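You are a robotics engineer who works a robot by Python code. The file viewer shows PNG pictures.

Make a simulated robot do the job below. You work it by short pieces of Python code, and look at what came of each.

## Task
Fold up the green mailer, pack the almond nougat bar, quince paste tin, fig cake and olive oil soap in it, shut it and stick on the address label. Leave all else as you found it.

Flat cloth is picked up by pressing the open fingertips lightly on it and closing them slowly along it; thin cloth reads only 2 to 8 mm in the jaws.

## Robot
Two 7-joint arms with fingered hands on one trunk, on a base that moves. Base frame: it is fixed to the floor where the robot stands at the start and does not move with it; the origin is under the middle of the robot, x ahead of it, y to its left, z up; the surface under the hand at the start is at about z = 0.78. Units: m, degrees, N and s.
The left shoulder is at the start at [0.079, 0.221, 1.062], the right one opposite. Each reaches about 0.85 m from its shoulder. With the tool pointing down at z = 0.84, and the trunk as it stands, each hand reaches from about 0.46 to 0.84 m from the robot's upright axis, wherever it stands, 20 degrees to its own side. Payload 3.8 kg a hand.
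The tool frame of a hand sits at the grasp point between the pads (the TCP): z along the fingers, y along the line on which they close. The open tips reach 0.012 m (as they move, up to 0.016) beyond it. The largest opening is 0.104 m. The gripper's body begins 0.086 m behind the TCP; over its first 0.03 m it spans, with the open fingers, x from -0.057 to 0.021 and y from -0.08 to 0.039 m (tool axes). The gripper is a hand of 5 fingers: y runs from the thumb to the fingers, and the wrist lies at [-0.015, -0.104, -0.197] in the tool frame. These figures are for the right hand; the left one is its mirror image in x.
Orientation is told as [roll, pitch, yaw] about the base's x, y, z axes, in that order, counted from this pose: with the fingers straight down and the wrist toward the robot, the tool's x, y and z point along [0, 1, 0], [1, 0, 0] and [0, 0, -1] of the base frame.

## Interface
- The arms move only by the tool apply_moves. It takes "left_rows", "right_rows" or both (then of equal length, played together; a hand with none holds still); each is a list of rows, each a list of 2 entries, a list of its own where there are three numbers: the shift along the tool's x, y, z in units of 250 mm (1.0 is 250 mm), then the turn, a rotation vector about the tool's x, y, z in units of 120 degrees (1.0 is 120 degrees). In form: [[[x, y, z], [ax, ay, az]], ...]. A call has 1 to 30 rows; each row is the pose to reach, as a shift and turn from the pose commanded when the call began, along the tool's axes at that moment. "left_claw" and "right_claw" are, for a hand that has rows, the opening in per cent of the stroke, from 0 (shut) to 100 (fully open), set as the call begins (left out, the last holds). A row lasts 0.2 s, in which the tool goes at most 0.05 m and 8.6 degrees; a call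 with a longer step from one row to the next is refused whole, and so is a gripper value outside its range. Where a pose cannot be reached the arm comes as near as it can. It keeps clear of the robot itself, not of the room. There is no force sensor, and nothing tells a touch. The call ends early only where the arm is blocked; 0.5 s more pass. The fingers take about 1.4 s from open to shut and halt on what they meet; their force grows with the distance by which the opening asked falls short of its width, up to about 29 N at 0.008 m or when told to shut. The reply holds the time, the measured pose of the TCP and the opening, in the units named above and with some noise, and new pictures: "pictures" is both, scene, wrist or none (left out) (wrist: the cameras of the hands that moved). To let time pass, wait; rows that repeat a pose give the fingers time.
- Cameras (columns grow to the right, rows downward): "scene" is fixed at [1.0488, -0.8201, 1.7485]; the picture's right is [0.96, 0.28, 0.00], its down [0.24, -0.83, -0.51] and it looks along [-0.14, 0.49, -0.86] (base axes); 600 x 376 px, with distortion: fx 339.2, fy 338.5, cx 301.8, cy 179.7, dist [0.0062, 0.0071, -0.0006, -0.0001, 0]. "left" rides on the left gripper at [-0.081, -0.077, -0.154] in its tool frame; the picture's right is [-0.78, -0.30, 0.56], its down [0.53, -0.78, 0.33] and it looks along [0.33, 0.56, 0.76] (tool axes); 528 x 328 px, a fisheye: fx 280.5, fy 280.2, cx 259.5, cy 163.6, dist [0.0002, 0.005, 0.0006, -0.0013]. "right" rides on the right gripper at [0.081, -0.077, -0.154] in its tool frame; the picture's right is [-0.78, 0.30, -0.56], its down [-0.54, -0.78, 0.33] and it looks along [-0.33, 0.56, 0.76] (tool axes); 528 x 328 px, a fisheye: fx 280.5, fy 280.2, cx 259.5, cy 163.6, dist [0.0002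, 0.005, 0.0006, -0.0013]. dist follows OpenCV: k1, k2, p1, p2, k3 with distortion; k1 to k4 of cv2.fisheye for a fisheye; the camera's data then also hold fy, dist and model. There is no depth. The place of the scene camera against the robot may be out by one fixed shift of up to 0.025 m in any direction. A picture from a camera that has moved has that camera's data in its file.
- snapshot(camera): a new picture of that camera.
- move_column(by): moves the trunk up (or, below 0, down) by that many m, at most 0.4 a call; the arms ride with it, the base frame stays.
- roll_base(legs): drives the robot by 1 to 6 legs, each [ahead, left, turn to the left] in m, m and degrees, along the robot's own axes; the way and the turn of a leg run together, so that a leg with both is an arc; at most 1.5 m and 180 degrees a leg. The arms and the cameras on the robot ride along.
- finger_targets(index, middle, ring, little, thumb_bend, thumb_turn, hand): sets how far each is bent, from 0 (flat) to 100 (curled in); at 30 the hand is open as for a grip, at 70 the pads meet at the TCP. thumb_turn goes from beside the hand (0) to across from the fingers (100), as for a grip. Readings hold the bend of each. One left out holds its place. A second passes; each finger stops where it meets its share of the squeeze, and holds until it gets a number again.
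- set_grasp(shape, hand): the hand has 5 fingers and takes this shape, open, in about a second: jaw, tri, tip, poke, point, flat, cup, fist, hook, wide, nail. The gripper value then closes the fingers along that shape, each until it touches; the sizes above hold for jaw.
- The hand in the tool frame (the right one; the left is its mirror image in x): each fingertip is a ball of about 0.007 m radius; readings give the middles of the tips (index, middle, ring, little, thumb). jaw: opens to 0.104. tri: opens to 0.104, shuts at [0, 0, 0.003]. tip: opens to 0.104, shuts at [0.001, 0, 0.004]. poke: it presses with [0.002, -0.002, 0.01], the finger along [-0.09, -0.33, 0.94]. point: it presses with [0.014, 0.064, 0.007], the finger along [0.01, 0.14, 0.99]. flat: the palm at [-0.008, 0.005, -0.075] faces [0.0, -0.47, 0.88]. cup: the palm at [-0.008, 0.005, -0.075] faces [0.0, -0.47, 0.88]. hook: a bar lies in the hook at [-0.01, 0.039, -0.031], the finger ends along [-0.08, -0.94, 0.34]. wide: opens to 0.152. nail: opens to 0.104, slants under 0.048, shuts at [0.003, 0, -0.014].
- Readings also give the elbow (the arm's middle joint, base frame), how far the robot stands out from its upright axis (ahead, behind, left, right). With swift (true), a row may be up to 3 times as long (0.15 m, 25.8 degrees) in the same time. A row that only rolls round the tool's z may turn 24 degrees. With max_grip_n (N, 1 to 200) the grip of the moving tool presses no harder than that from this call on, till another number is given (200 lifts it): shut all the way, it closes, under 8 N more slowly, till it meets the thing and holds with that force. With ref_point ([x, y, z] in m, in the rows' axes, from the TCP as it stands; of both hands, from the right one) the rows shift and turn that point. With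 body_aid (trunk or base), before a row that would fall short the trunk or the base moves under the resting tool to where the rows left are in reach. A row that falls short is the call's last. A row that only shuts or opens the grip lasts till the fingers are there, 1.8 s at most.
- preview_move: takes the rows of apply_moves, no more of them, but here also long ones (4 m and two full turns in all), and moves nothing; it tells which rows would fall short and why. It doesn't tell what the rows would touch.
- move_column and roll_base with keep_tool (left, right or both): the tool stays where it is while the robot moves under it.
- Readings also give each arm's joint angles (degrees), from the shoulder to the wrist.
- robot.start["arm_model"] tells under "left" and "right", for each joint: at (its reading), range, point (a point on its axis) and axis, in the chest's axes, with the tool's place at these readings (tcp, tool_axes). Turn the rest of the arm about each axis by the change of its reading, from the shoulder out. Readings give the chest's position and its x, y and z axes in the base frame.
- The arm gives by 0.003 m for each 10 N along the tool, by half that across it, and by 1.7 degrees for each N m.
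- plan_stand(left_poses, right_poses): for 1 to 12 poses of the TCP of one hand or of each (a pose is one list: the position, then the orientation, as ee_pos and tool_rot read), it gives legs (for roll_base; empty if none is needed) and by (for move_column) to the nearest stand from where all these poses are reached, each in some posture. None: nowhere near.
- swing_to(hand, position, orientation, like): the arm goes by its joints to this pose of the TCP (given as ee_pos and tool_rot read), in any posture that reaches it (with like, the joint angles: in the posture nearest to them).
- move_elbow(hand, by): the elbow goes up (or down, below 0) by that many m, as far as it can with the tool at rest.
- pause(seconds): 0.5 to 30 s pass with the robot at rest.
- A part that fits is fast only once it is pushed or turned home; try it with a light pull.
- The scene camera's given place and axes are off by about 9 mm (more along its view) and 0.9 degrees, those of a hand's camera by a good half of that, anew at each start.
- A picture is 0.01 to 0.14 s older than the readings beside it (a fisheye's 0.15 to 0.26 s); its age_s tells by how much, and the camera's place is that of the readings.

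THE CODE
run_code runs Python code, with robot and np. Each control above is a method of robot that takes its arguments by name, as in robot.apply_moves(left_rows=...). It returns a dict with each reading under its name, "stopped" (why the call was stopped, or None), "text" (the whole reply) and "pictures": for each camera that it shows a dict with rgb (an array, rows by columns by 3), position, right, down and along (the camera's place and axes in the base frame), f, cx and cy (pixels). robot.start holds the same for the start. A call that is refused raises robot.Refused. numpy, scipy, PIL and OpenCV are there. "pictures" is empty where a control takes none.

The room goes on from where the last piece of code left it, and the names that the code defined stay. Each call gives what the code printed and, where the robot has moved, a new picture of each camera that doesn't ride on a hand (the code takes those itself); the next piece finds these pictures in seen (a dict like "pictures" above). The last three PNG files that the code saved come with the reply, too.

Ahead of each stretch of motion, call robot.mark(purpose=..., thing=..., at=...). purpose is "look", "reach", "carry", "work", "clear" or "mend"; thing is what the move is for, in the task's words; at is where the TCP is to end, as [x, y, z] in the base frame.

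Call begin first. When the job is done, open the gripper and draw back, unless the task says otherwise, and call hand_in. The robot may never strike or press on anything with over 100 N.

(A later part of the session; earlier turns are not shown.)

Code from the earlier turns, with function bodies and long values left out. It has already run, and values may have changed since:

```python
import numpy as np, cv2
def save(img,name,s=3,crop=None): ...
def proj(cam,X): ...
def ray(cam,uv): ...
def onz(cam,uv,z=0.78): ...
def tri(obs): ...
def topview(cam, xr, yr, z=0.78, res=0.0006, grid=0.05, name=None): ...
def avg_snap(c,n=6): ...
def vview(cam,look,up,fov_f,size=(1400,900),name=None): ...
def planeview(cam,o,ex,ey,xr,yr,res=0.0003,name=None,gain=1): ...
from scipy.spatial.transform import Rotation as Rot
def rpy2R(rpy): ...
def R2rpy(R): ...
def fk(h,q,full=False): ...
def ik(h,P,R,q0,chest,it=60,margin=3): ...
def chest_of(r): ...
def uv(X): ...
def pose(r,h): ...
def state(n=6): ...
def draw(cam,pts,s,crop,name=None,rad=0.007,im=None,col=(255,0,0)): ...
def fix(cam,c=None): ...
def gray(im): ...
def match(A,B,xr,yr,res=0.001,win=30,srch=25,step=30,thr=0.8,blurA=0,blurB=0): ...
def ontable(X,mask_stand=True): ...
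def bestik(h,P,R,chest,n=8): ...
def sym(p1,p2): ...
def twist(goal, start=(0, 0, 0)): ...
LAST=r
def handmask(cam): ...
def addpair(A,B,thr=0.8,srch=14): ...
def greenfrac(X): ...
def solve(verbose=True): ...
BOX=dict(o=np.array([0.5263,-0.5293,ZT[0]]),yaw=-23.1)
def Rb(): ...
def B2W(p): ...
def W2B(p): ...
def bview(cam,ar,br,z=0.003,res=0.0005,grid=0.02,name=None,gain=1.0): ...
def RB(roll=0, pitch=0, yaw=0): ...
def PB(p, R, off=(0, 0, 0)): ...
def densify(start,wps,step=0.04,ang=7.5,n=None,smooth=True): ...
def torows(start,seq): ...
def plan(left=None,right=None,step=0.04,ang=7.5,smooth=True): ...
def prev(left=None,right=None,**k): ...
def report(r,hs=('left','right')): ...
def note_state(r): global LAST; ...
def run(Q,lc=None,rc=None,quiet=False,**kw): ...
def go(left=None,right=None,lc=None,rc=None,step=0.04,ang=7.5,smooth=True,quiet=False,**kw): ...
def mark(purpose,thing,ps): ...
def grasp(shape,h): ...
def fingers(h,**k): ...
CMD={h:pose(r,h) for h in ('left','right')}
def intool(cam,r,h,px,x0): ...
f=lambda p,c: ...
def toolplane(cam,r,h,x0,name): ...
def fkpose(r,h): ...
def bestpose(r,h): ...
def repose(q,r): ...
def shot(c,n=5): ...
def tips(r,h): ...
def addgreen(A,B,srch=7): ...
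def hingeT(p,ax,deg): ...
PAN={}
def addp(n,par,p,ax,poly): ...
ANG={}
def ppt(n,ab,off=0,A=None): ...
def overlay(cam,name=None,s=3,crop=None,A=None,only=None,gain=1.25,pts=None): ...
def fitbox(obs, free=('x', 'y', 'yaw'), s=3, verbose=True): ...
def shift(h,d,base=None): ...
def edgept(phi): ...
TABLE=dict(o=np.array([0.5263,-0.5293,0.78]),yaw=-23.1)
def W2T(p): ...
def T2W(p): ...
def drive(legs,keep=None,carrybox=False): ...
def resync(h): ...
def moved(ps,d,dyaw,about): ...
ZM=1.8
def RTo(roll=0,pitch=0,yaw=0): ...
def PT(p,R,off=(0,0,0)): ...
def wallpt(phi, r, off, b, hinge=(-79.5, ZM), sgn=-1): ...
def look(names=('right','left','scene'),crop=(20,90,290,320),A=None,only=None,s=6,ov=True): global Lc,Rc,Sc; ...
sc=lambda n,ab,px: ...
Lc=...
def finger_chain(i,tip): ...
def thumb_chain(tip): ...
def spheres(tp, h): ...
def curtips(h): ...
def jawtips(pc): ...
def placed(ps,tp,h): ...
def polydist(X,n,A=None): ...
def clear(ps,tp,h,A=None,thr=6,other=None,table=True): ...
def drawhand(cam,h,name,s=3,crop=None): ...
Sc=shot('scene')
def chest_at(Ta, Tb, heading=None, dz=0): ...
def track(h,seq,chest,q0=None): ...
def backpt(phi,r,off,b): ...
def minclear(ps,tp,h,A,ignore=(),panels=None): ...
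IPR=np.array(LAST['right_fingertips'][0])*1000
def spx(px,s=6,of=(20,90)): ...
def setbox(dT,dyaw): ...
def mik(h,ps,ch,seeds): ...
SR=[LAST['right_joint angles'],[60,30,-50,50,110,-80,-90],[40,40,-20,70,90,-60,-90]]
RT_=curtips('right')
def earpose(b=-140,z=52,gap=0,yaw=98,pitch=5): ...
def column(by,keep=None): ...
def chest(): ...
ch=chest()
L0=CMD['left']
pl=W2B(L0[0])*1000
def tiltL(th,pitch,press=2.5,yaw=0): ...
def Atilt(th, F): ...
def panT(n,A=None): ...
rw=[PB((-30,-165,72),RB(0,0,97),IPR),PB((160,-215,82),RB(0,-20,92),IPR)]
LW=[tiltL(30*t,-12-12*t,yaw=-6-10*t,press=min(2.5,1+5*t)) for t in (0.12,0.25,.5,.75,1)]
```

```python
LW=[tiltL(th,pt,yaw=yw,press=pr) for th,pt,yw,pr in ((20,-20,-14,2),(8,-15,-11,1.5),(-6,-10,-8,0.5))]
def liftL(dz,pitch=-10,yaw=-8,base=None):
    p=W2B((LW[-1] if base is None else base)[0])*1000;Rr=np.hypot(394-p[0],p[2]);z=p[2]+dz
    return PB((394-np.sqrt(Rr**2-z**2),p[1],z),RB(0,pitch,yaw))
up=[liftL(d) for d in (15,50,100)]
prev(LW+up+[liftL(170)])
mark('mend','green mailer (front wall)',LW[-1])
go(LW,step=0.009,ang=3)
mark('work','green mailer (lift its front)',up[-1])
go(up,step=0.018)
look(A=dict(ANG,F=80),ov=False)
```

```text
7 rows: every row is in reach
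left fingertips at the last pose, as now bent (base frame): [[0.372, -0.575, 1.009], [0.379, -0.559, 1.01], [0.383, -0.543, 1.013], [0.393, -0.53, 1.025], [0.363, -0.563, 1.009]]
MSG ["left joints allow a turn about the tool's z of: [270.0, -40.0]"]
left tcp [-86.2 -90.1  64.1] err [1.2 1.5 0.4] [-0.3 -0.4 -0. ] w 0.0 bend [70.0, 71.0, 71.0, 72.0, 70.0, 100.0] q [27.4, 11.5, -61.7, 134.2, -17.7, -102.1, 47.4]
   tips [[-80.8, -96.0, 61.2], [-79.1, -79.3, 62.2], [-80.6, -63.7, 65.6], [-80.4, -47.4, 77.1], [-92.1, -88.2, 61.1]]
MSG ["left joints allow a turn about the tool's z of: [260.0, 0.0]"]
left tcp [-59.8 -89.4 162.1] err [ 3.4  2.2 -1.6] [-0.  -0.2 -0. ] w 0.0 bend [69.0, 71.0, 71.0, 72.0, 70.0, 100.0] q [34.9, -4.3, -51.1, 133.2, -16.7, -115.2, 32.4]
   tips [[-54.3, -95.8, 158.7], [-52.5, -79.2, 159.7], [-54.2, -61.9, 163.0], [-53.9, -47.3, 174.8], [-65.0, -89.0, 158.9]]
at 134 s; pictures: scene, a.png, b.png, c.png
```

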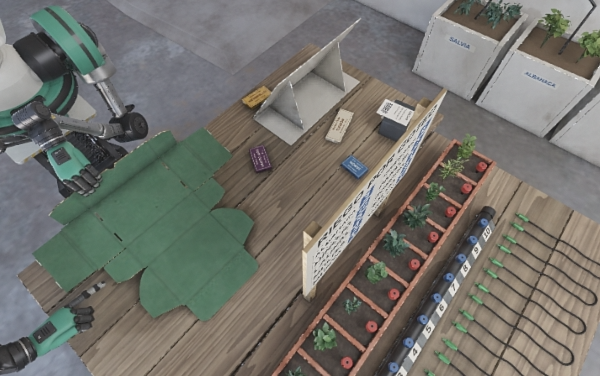

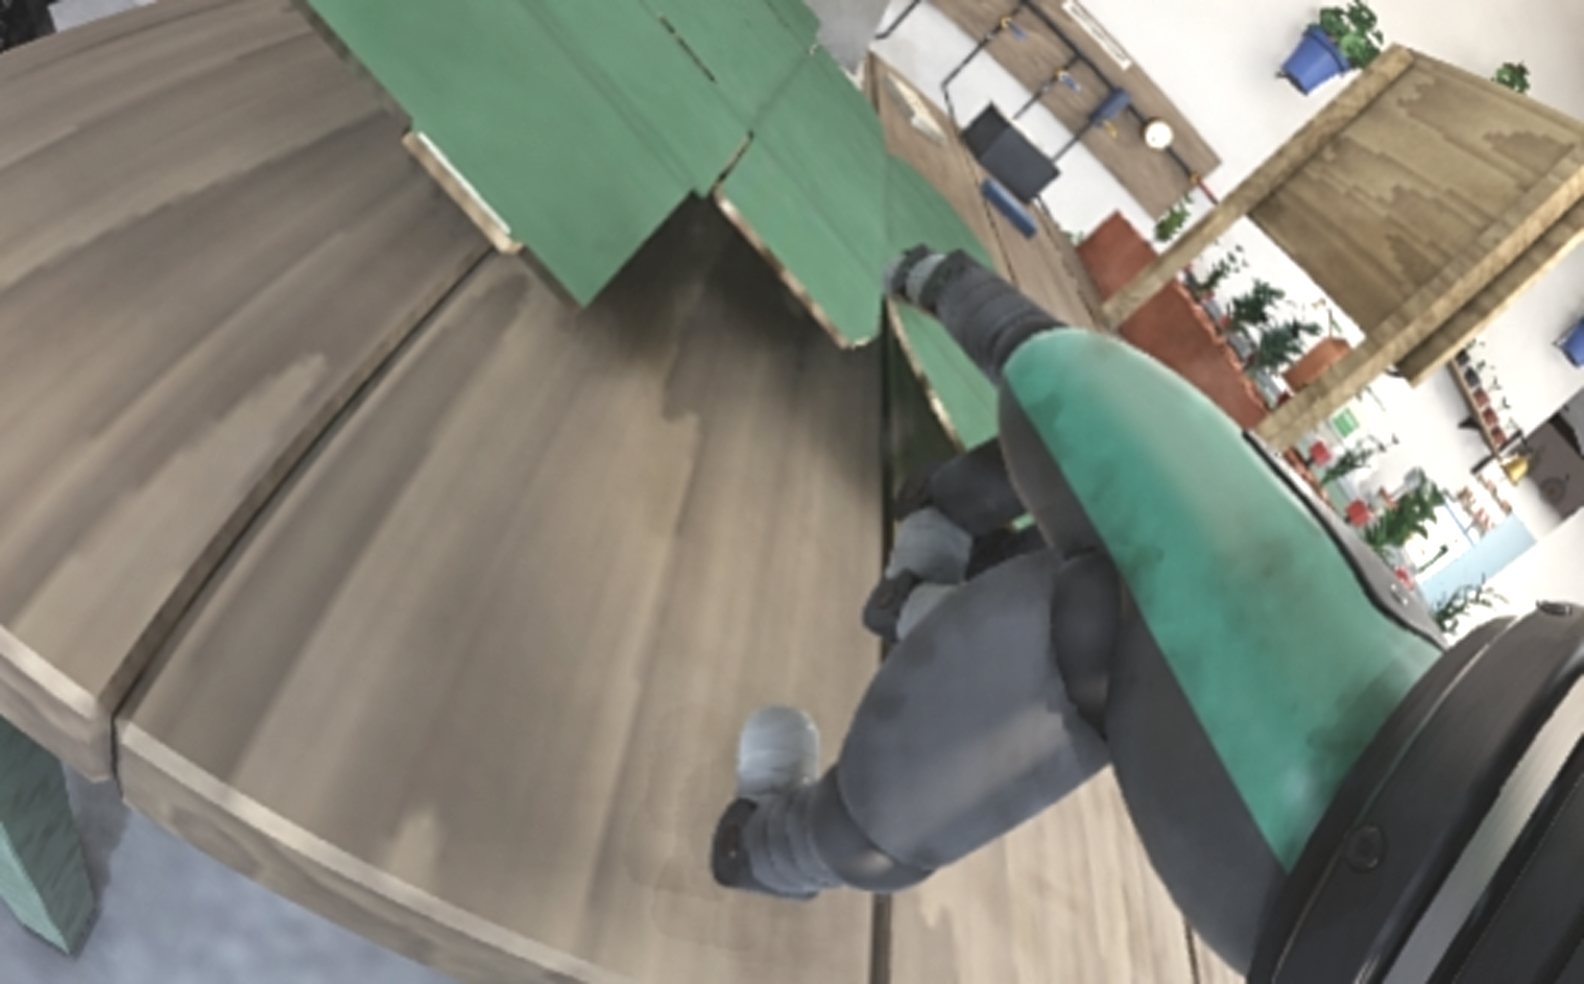

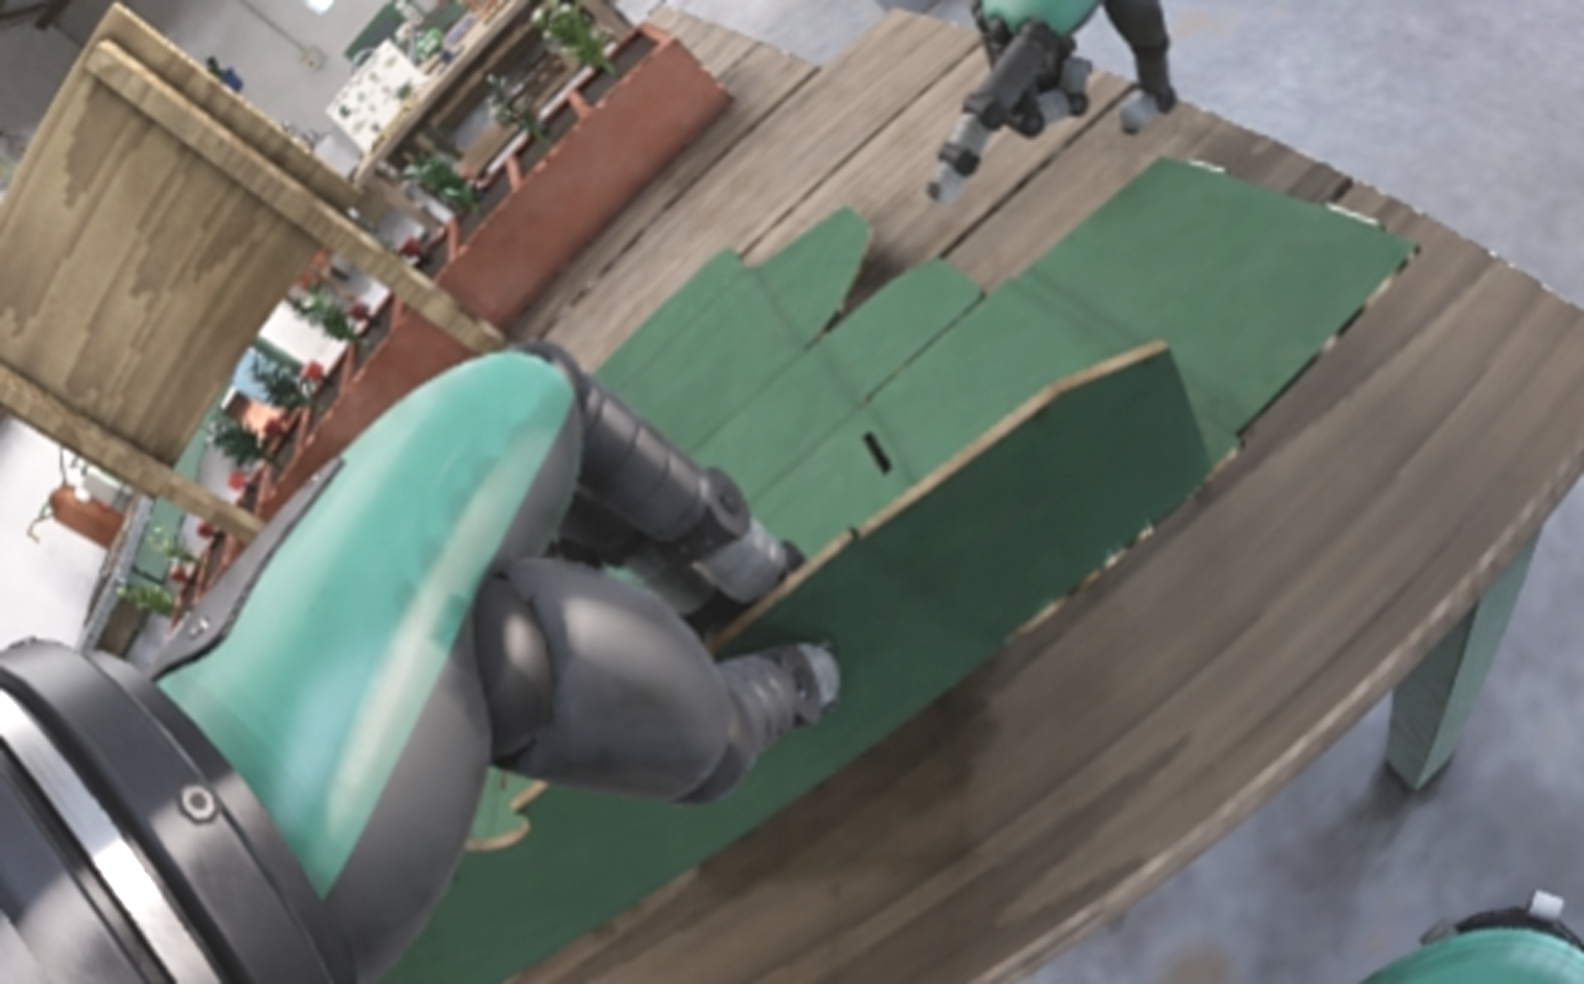

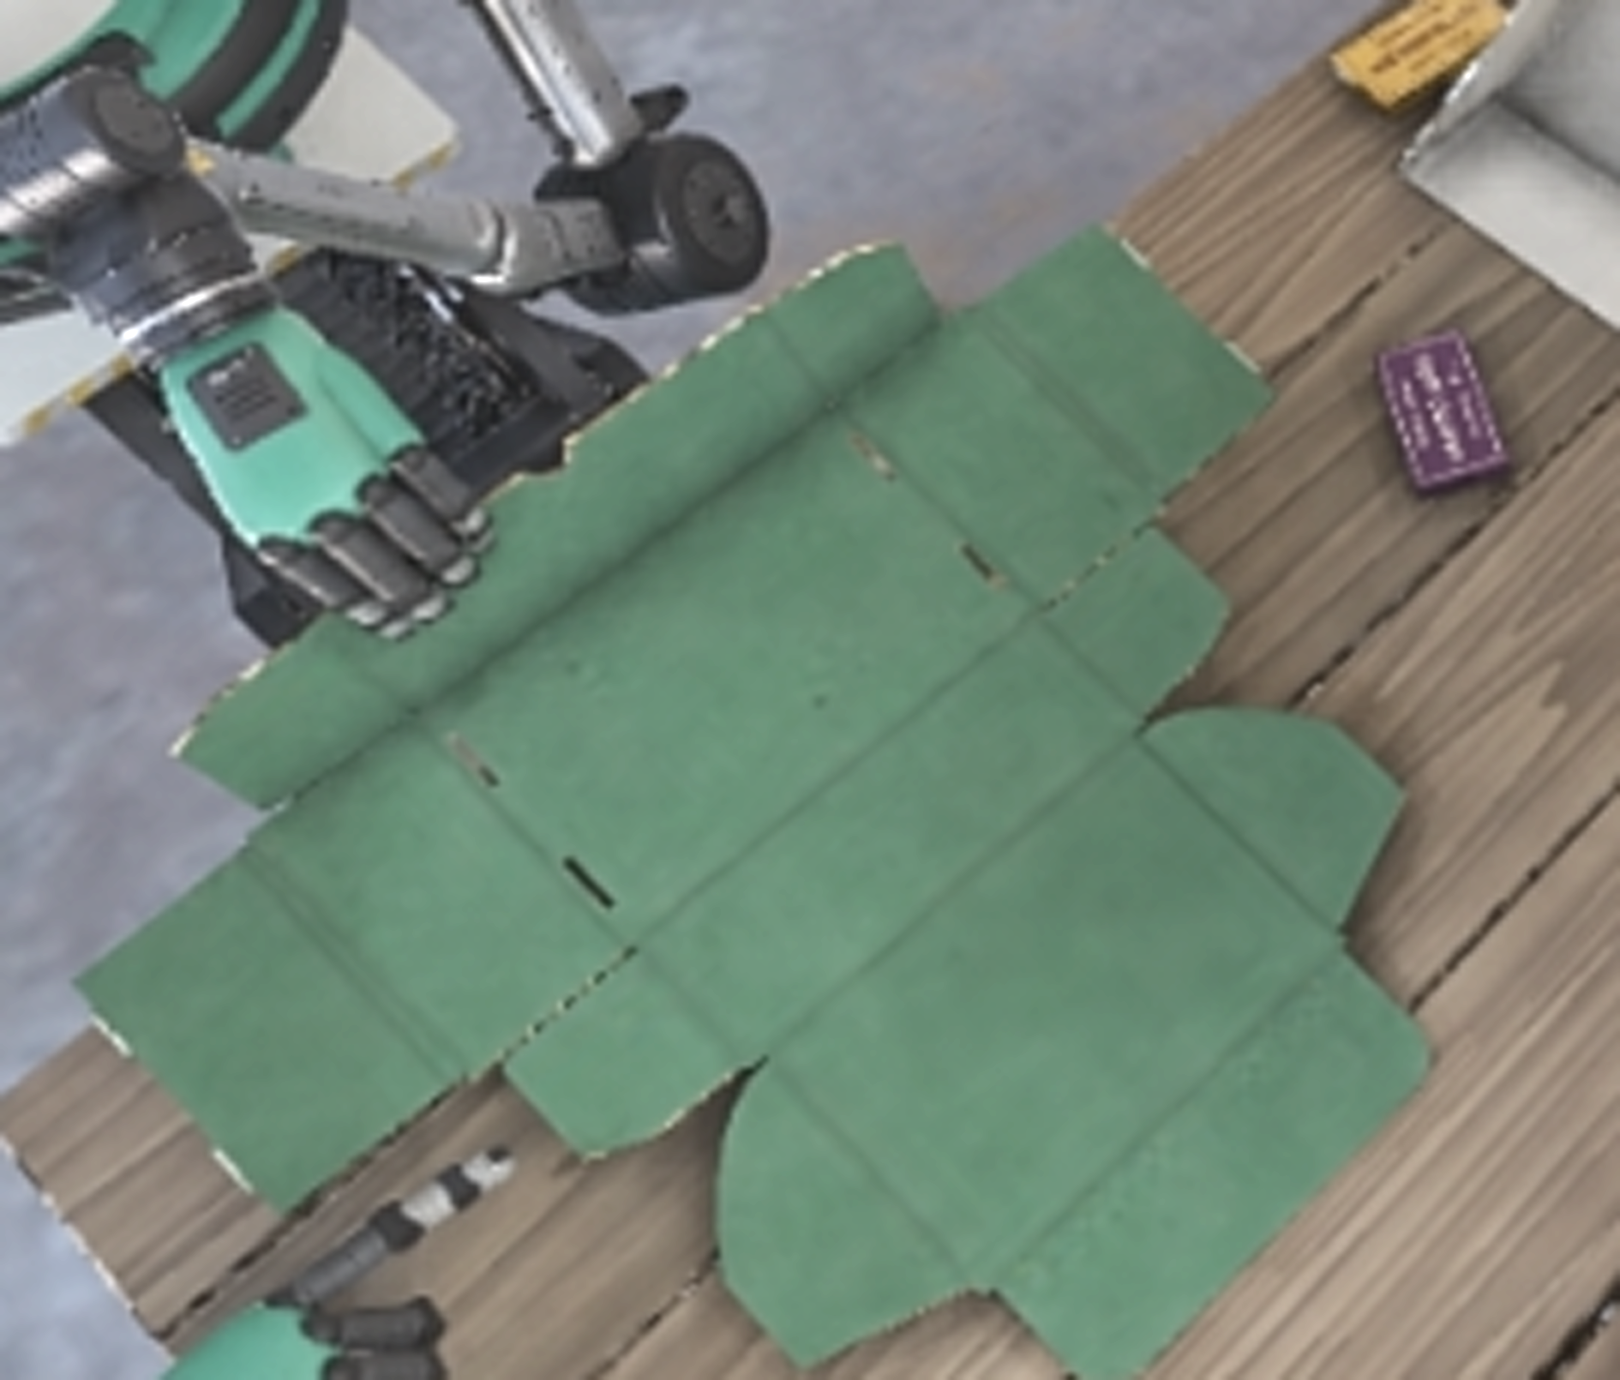

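```python
obs=[sc('iR',(-74,-295),(73,981)),sc('iR',(74,-295),(281,1213)),sc('iL',(-74,295),(1099,224)),sc('iL',(74,295),(1276,395)),sc('dR',(286,-187),(806,1368)),sc('dL',(286,187),(1407,793)),sc('eBR',(145,-196),(588,1161)),sc('eBL',(145,196),(1231,603)),sc('eFL',(-146,196),(903,243)),sc('eFR',(-146,-196),(173,750)),sc('lid',(163,-112),(767,1058)),sc('lid',(163,112),(1146,728)),
(Rc,'iR',(74,-295),(584,305)),(Rc,'eBR',(145,-196),(846,347)),(Rc,'eBR',(83,-196),(717,190)),(Rc,'lid',(163,-112),(886,295)),
(Lc,'iR',(-74,-295),(1418,246)),(Lc,'iR',(74,-295),(1162,156)),(Lc,'dR',(286,-187),(846,206)),(Lc,'eBR',(145,-196),(941,257)),(Lc,'eFR',(-146,-196),(1163,344)),(Lc,'eFR',(-160.5,-120.5),(857,531))]
ANG.update(ry=12,tz=85,F=80,eFR=0)
fitbox(obs,free=('x','y','yaw','rx','ry','tz','F','B','lid','eFR','oR','oL'))
print(W2T(BOX['o']),BOX['yaw']-TABLE['yaw']);report(LAST)
for n,ab in (('lid',(176,-104)),('lid',(176,104)),('tuck',(394,-95)),('tuck',(394,95)),('iR',(74,-295)),('iL',(74,295)),('base',(-79.5,-90))):print(n,ab,ppt(n,ab).round(0))
overlay(Rc,'a.png');overlay(Lc,'b.png');overlay(Sc,'c.png',6,(20,90,290,320))
```

```text
{'x': 453.3, 'y': -506.4, 'yaw': -24.9, 'rx': -0.2, 'ry': 12.8, 'tz': 77.8, 'F': 75.6, 'B': 0.2, 'lid': 3.2, 'eFR': -3.3, 'oR': 0.4, 'oL': -0.4} res px [-0.4, -0.3, -0.1, 0.3, -0.2, -0.3, 0.9, 0.4, -0.3, 0.3, 0.8, -0.1, -0.4, -0.2, 0.8, -0.5, 0.5, -0.3, 0.4, 0.3, 0.1, -1.0, -1.6, 0.4, 1.0, 1.1, -0.1, 0.1, -0.3, 0.4, -0.8, -3.1, 2.1, 0.7, -0.3, -0.8, 0.6, -0.4, -0.2, -0.0, 0.8, -0.6, -1.8, 0.6]
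[-76.10520456  -7.55548636   0.        ] -1.7954354367619594
left tcp [-79.9 -89.4 162.1] err [ 3.4  2.1 -1.6] [-0.  -0.2 -0. ] w 0.0 bend [69.0, 71.0, 71.0, 72.0, 70.0, 100.0] q [34.9, -4.3, -51.1, 133.2, -16.7, -115.2, 32.4]
   tips [[-74.5, -95.8, 158.7], [-72.7, -79.2, 159.7], [-74.3, -61.9, 163.0], [-73.9, -47.3, 174.8], [-85.2, -88.9, 158.9]]
right tcp [ 149.2 -296.3   26.7] err [-4.4  1.2 -0. ] [-0.2  0.1  0.7] w 0.1098 bend [0.0, 93.0, 95.0, 96.0, 43.0, 99.0] q [80.4, 22.7, -33.1, 10.9, 93.2, -98.6, -108.3]
   tips [[133.5, -215.6, 82.0], [159.2, -316.6, 69.6], [175.7, -322.9, 76.1], [186.3, -324.1, 81.4], [149.2, -328.9, 31.6]]
lid (176, -104) [ 172. -104.   42.]
lid (176, 104) [172. 104.  41.]
tuck (394, -95) [387. -95.   6.]
tuck (394, 95) [387.  95.   5.]
iR (74, -295) [  73. -295.   65.]
iL (74, 295) [ 72. 295.  61.]
base (-79.5, -90) [-77. -90.  97.]
at 134 s; pictures: a.png, b.png, c.png
```

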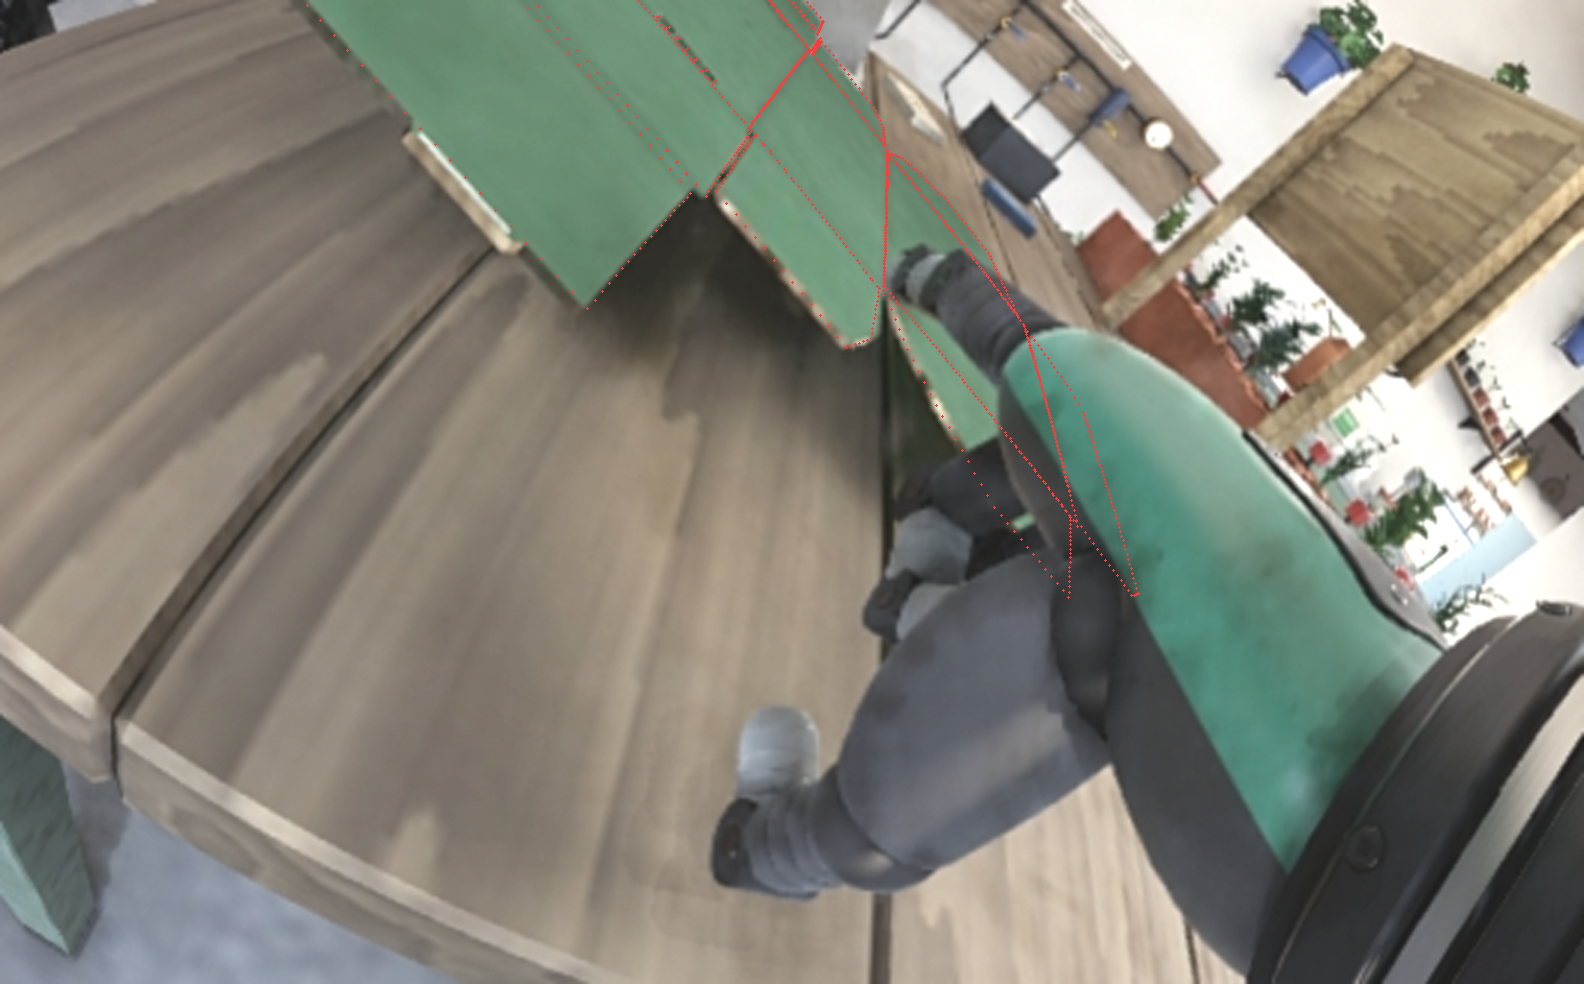

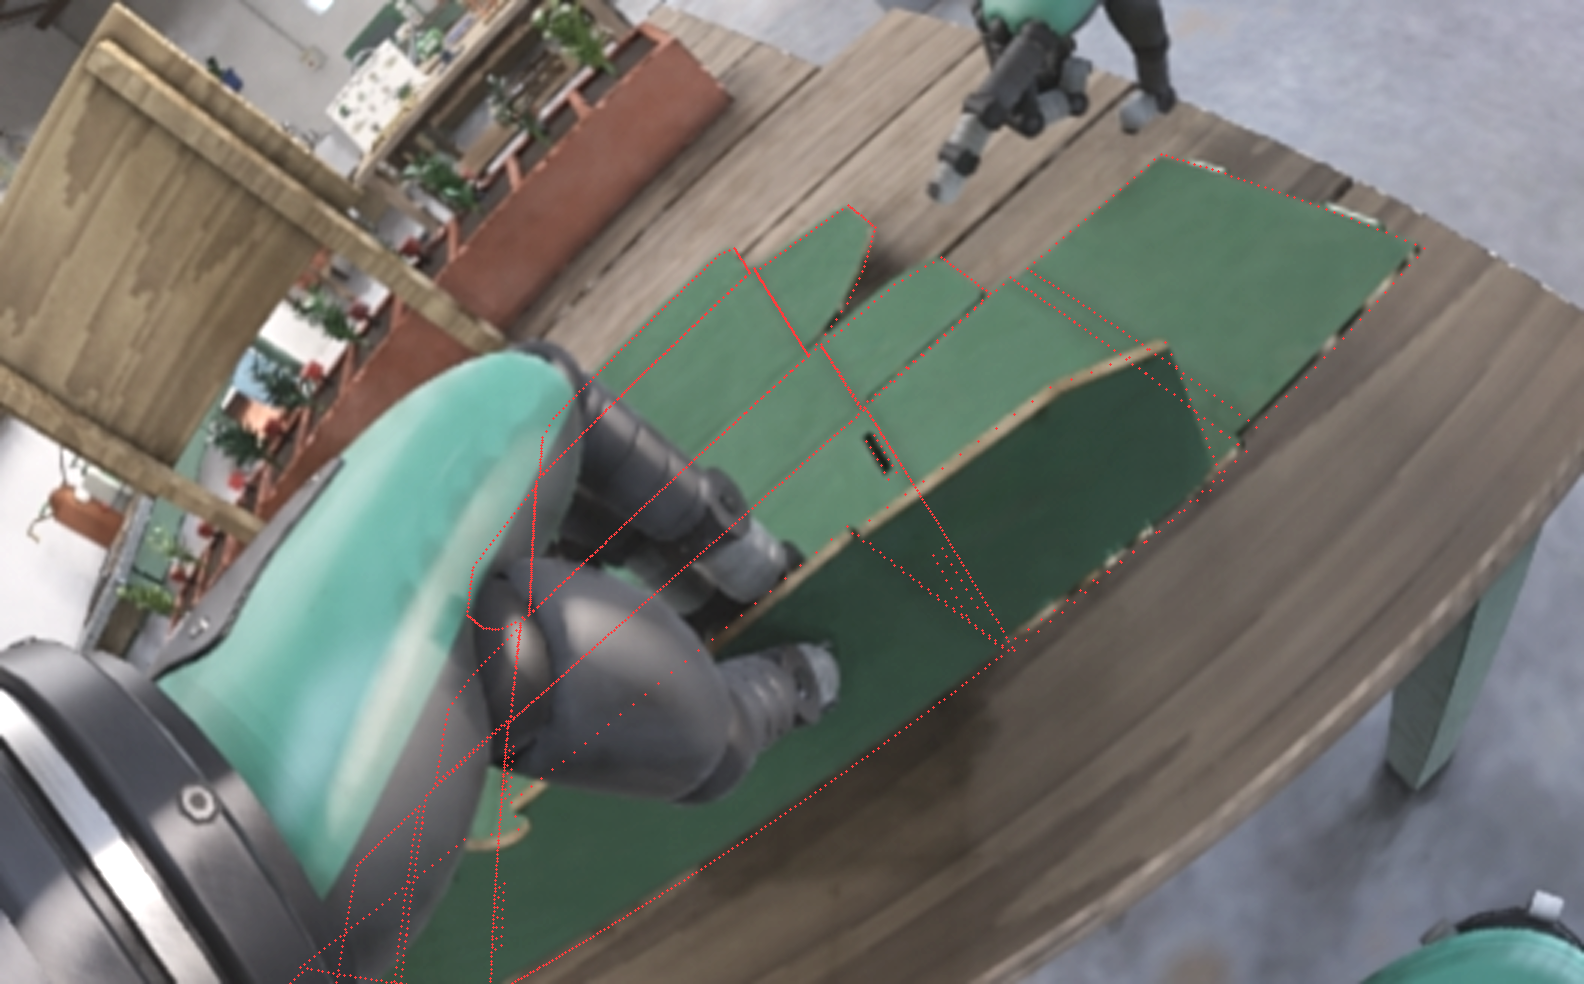

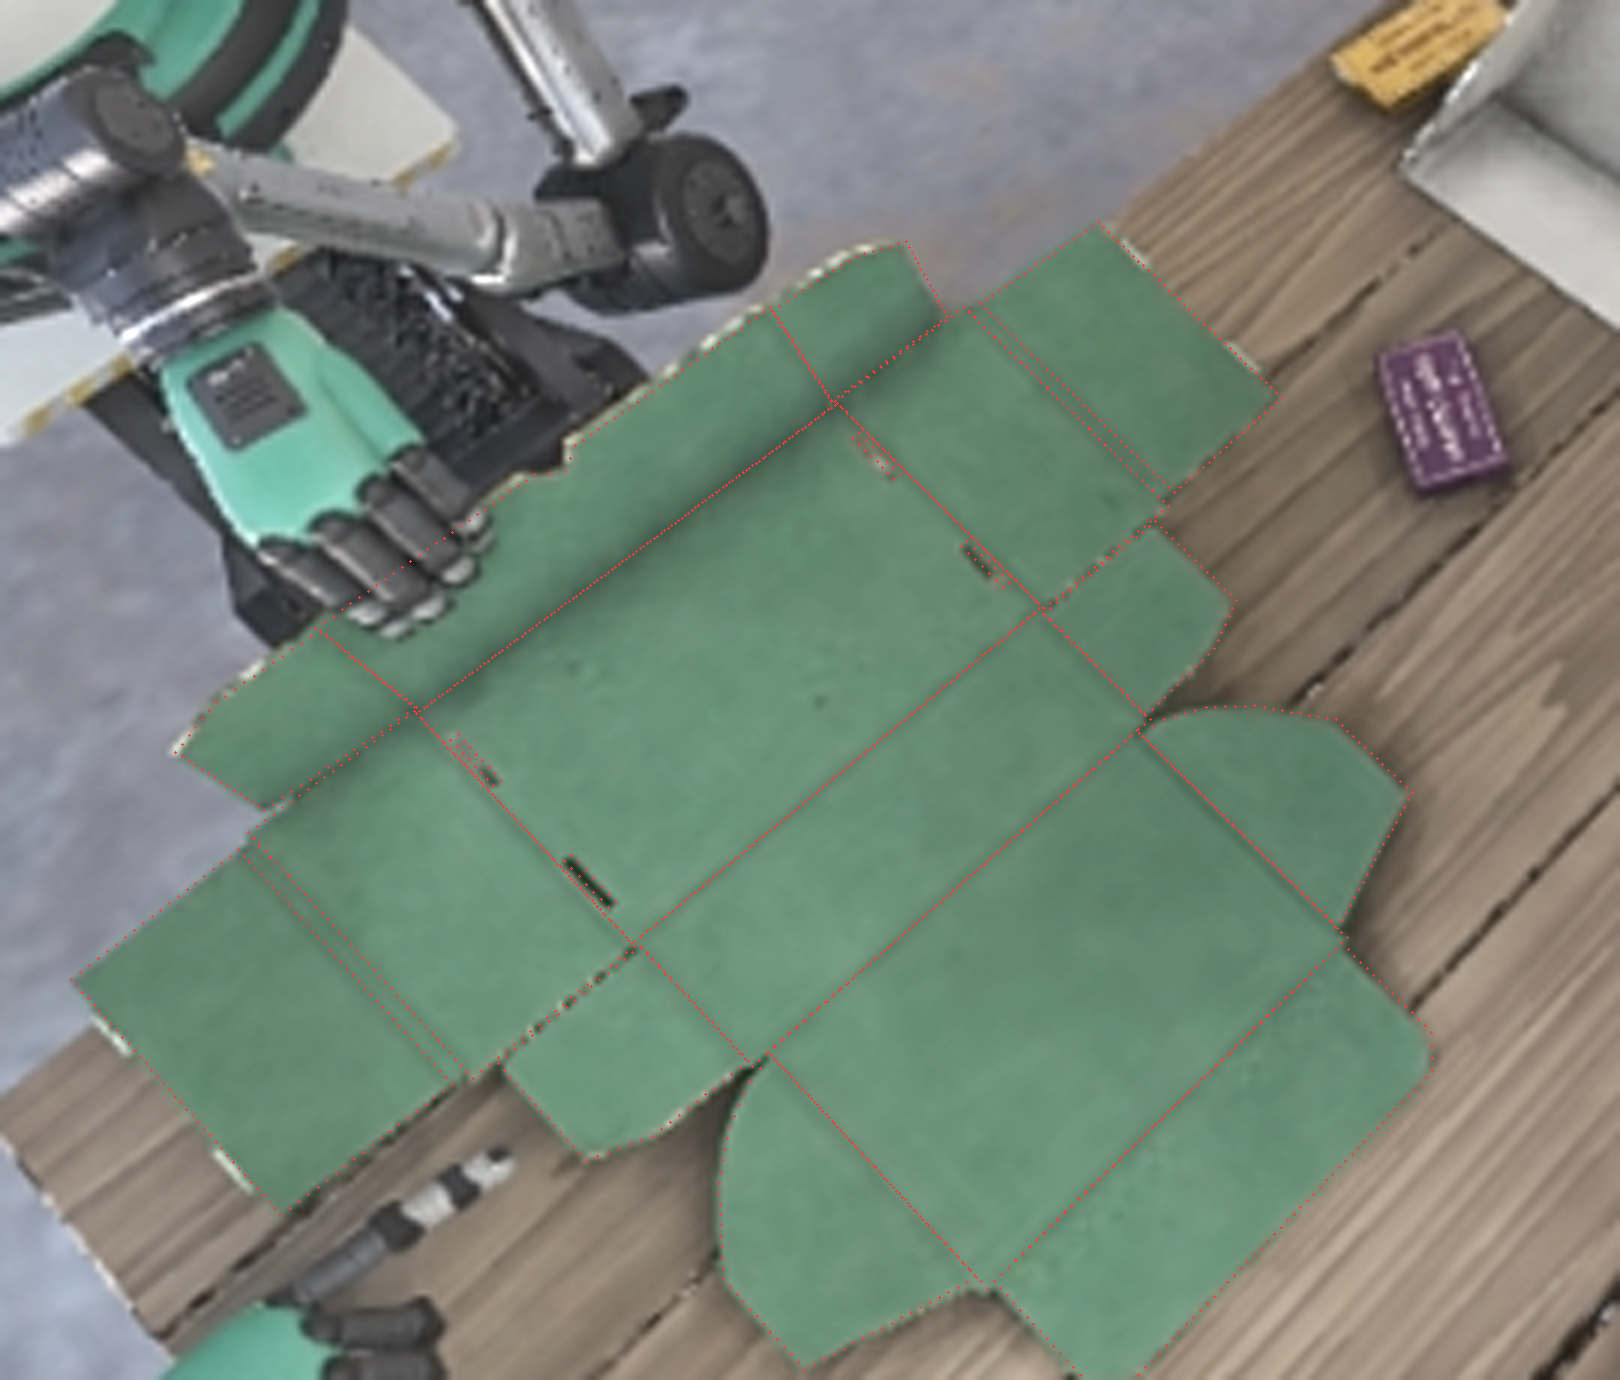

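```python
ch=chest()
resync('right');resync('left')
pl=W2B(CMD['left'][0])*1000
Lup=PB((pl[0]+2,pl[1],pl[2]+48),RB(0,-14,-8))
prev([Lup])
A2=dict(ANG,ry=18.6,tz=116.5,F=74,lid=3);
print(ppt('tuck',(394,0),0,A2),ppt('F',(-139.5,-89),0,A2),ppt('lid',(176,-104),0,A2),ppt('F',(-139.5,-89),0,ANG),pl)
```

```text
2 rows: left hand would fall short: row 2 (row 2: the arm would meet the robot's body; short by 0.015 m and 1.0 degrees; another posture of the arm reaches the last pose; with body_aid the robot looks for a place from which the rows are in reach)
left fingertips at the last pose, as now bent (base frame): [[0.345, -0.562, 0.987], [0.353, -0.548, 0.987], [0.359, -0.531, 0.991], [0.366, -0.518, 1.002], [0.338, -0.551, 0.987]]
[377.78667343   0.04276822   4.90028405] [-71.96932897 -88.82691441 203.74619112] [ 167.7578864  -103.99161119   63.25057559] [-78.705525   -88.82564078 157.40057506] [-79.42097337 -89.41460698 162.75108298]
at 134 s; pictures: scene
```

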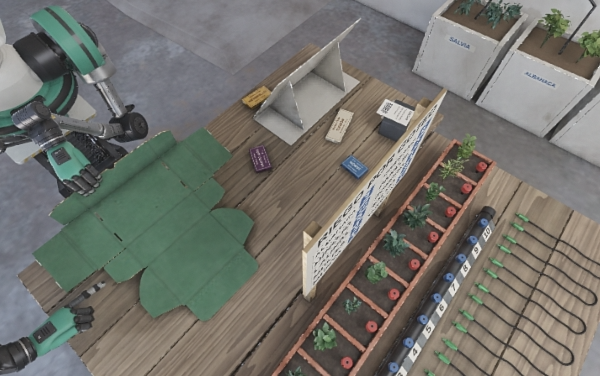

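```python
for da,pt,yw in ((16,-12,-14),(16,-14,-20),(6,-14,-22)):
    Lup=PB((pl[0]+da,pl[1],pl[2]+46),RB(0,pt,yw));print(da,pt,yw);prev([Lup])
A2=dict(ANG,ry=18.4,tz=115,F=74,lid=3)
o_save=BOX['o'].copy()
BOX['o']=B2W(np.array([0.008,0,0]))
an=ppt('lid',(177,-104),0,A2);print(an)
for yw in (80,86,92):
  for pt in (-8,-2):
    seq=[PB((an[0]+da,b,z),RB(0,pt,yw),IPR) for da,b,z in ((0,-195,46),(-3,-150,38),(-4,-106,35))]
    print(yw,pt,[clear(s,RT_,'right',A2,thr=3) for s in seq],[mik('right',s,ch,SR)[0::2] for s in seq[::2]])
BOX['o']=o_save
```

```text
16 -12 -14
2 rows: every row is in reach
left fingertips at the last pose, as now bent (base frame): [[0.357, -0.568, 0.984], [0.367, -0.554, 0.985], [0.374, -0.539, 0.989], [0.383, -0.526, 1.0], [0.351, -0.556, 0.985]]
16 -14 -20
2 rows: every row is in reach
left fingertips at the last pose, as now bent (base frame): [[0.356, -0.569, 0.985], [0.367, -0.556, 0.985], [0.377, -0.541, 0.989], [0.386, -0.529, 1.0], [0.352, -0.556, 0.985]]
6 -14 -22
2 rows: every row is in reach
left fingertips at the last pose, as now bent (base frame): [[0.347, -0.564, 0.985], [0.358, -0.552, 0.985], [0.368, -0.537, 0.989], [0.378, -0.526, 1.0], [0.343, -0.551, 0.985]]
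[ 168.90754007 -103.99145147   62.07350158]
80 -8 [{}, {}, {'i1-eBR': -8, 'palm-eBR': 0, 't2-table': 2, 't3-table': 1}] [(0, [72, 34, -51, 41, 103, -79, -84]), (0, [70, 30, -54, 51, 100, -71, -73])]
80 -2 [{}, {}, {'i1-eBR': -6, 'i2-eBR': 0, 'i1-dR': 1, 'i2-dR': 1}] [(0, [74, 34, -53, 45, 98, -79, -78]), (0, [72, 30, -56, 54, 95, -72, -68])]
86 -8 [{}, {}, {'i1-eBR': -1, 'i1-dR': 0, 'l1-dR': 3, 'i2-dR': 1, 't2-table': 2, 't3-table': 1}] [(0, [84, 20, -53, 11, 102, -87, -101]), (0, [75, 23, -54, 37, 101, -77, -84])]
86 -2 [{}, {}, {'i1-eBR': -1, 'i1-dR': -3, 'l2-dR': 2, 'l1-dR': 2, 'i2-dR': -2}] [(0, [80, 26, -54, 28, 98, -85, -90]), (0, [76, 24, -56, 41, 96, -78, -78])]
92 -8 [{}, {}, {'l2-dR': 0, 'r1-dR': -4, 'i2-dR': -2, 'i1-dR': -2, 'l1-dR': -5, 't2-table': 2, 't3-table': 1}] [(22, [86, 17, -53, 5, 99, -91, -107]), (5, [85, 9, -54, 5, 101, -84, -103])]
92 -2 [{}, {}, {'l2-dR': -6, 'r1-dR': -5, 'i2-dR': -6, 'i1-dR': -6, 'm1-dR': 1, 'l1-dR': -6}] [(13, [82, 24, -55, 25, 97, -88, -96]), (0, [84, 12, -57, 14, 97, -83, -95])]
at 134 s; pictures: scene
```

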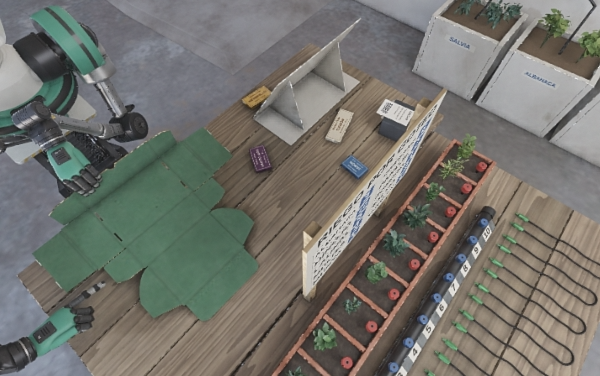

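```python
Lup=PB((pl[0]+7,pl[1],pl[2]+47),RB(0,-14,-22))
Rpre=PB((166,-208,44),RB(0,-7,84),IPR)
mark('work','green mailer (lift its front)',Lup)
go([Lup],[Rpre],step=0.018,ang=4.5)
ANG.update(ry=18.4,tz=115,F=74,lid=3)
look()
```

```text
MSG ["left joints allow a turn about the tool's z of: [240.0, 0.0]", "right joints allow a turn about the tool's z of: [200.0, 0.0]"]
left tcp [-75.3 -87.1 209.2] err [-2.8  2.3 -0.6] [-0.1 -0.1  0.2] w 0.0 bend [69.0, 71.0, 71.0, 72.0, 70.0, 100.0] q [42.8, -1.1, -44.7, 137.1, 1.3, -113.7, 27.4]
   tips [[-71.5, -94.9, 206.1], [-67.1, -80.2, 207.2], [-63.6, -61.9, 210.0], [-60.5, -47.5, 221.6], [-80.3, -85.7, 205.4]]
right tcp [ 172.8 -300.     7.6] err [ 5.   1.3 -1.1] [-0.4 -0.1  0.2] w 0.1099 bend [0.0, 93.0, 95.0, 96.0, 43.0, 99.0] q [72.7, 26.9, -35.0, 31.9, 86.5, -87.6, -90.8]
   tips [[170.1, -207.2, 43.2], [180.8, -311.1, 54.3], [196.4, -318.1, 62.2], [206.9, -319.5, 67.9], [168.4, -330.2, 19.9]]
at 135 s; pictures: scene, a.png, b.png, c.png
```

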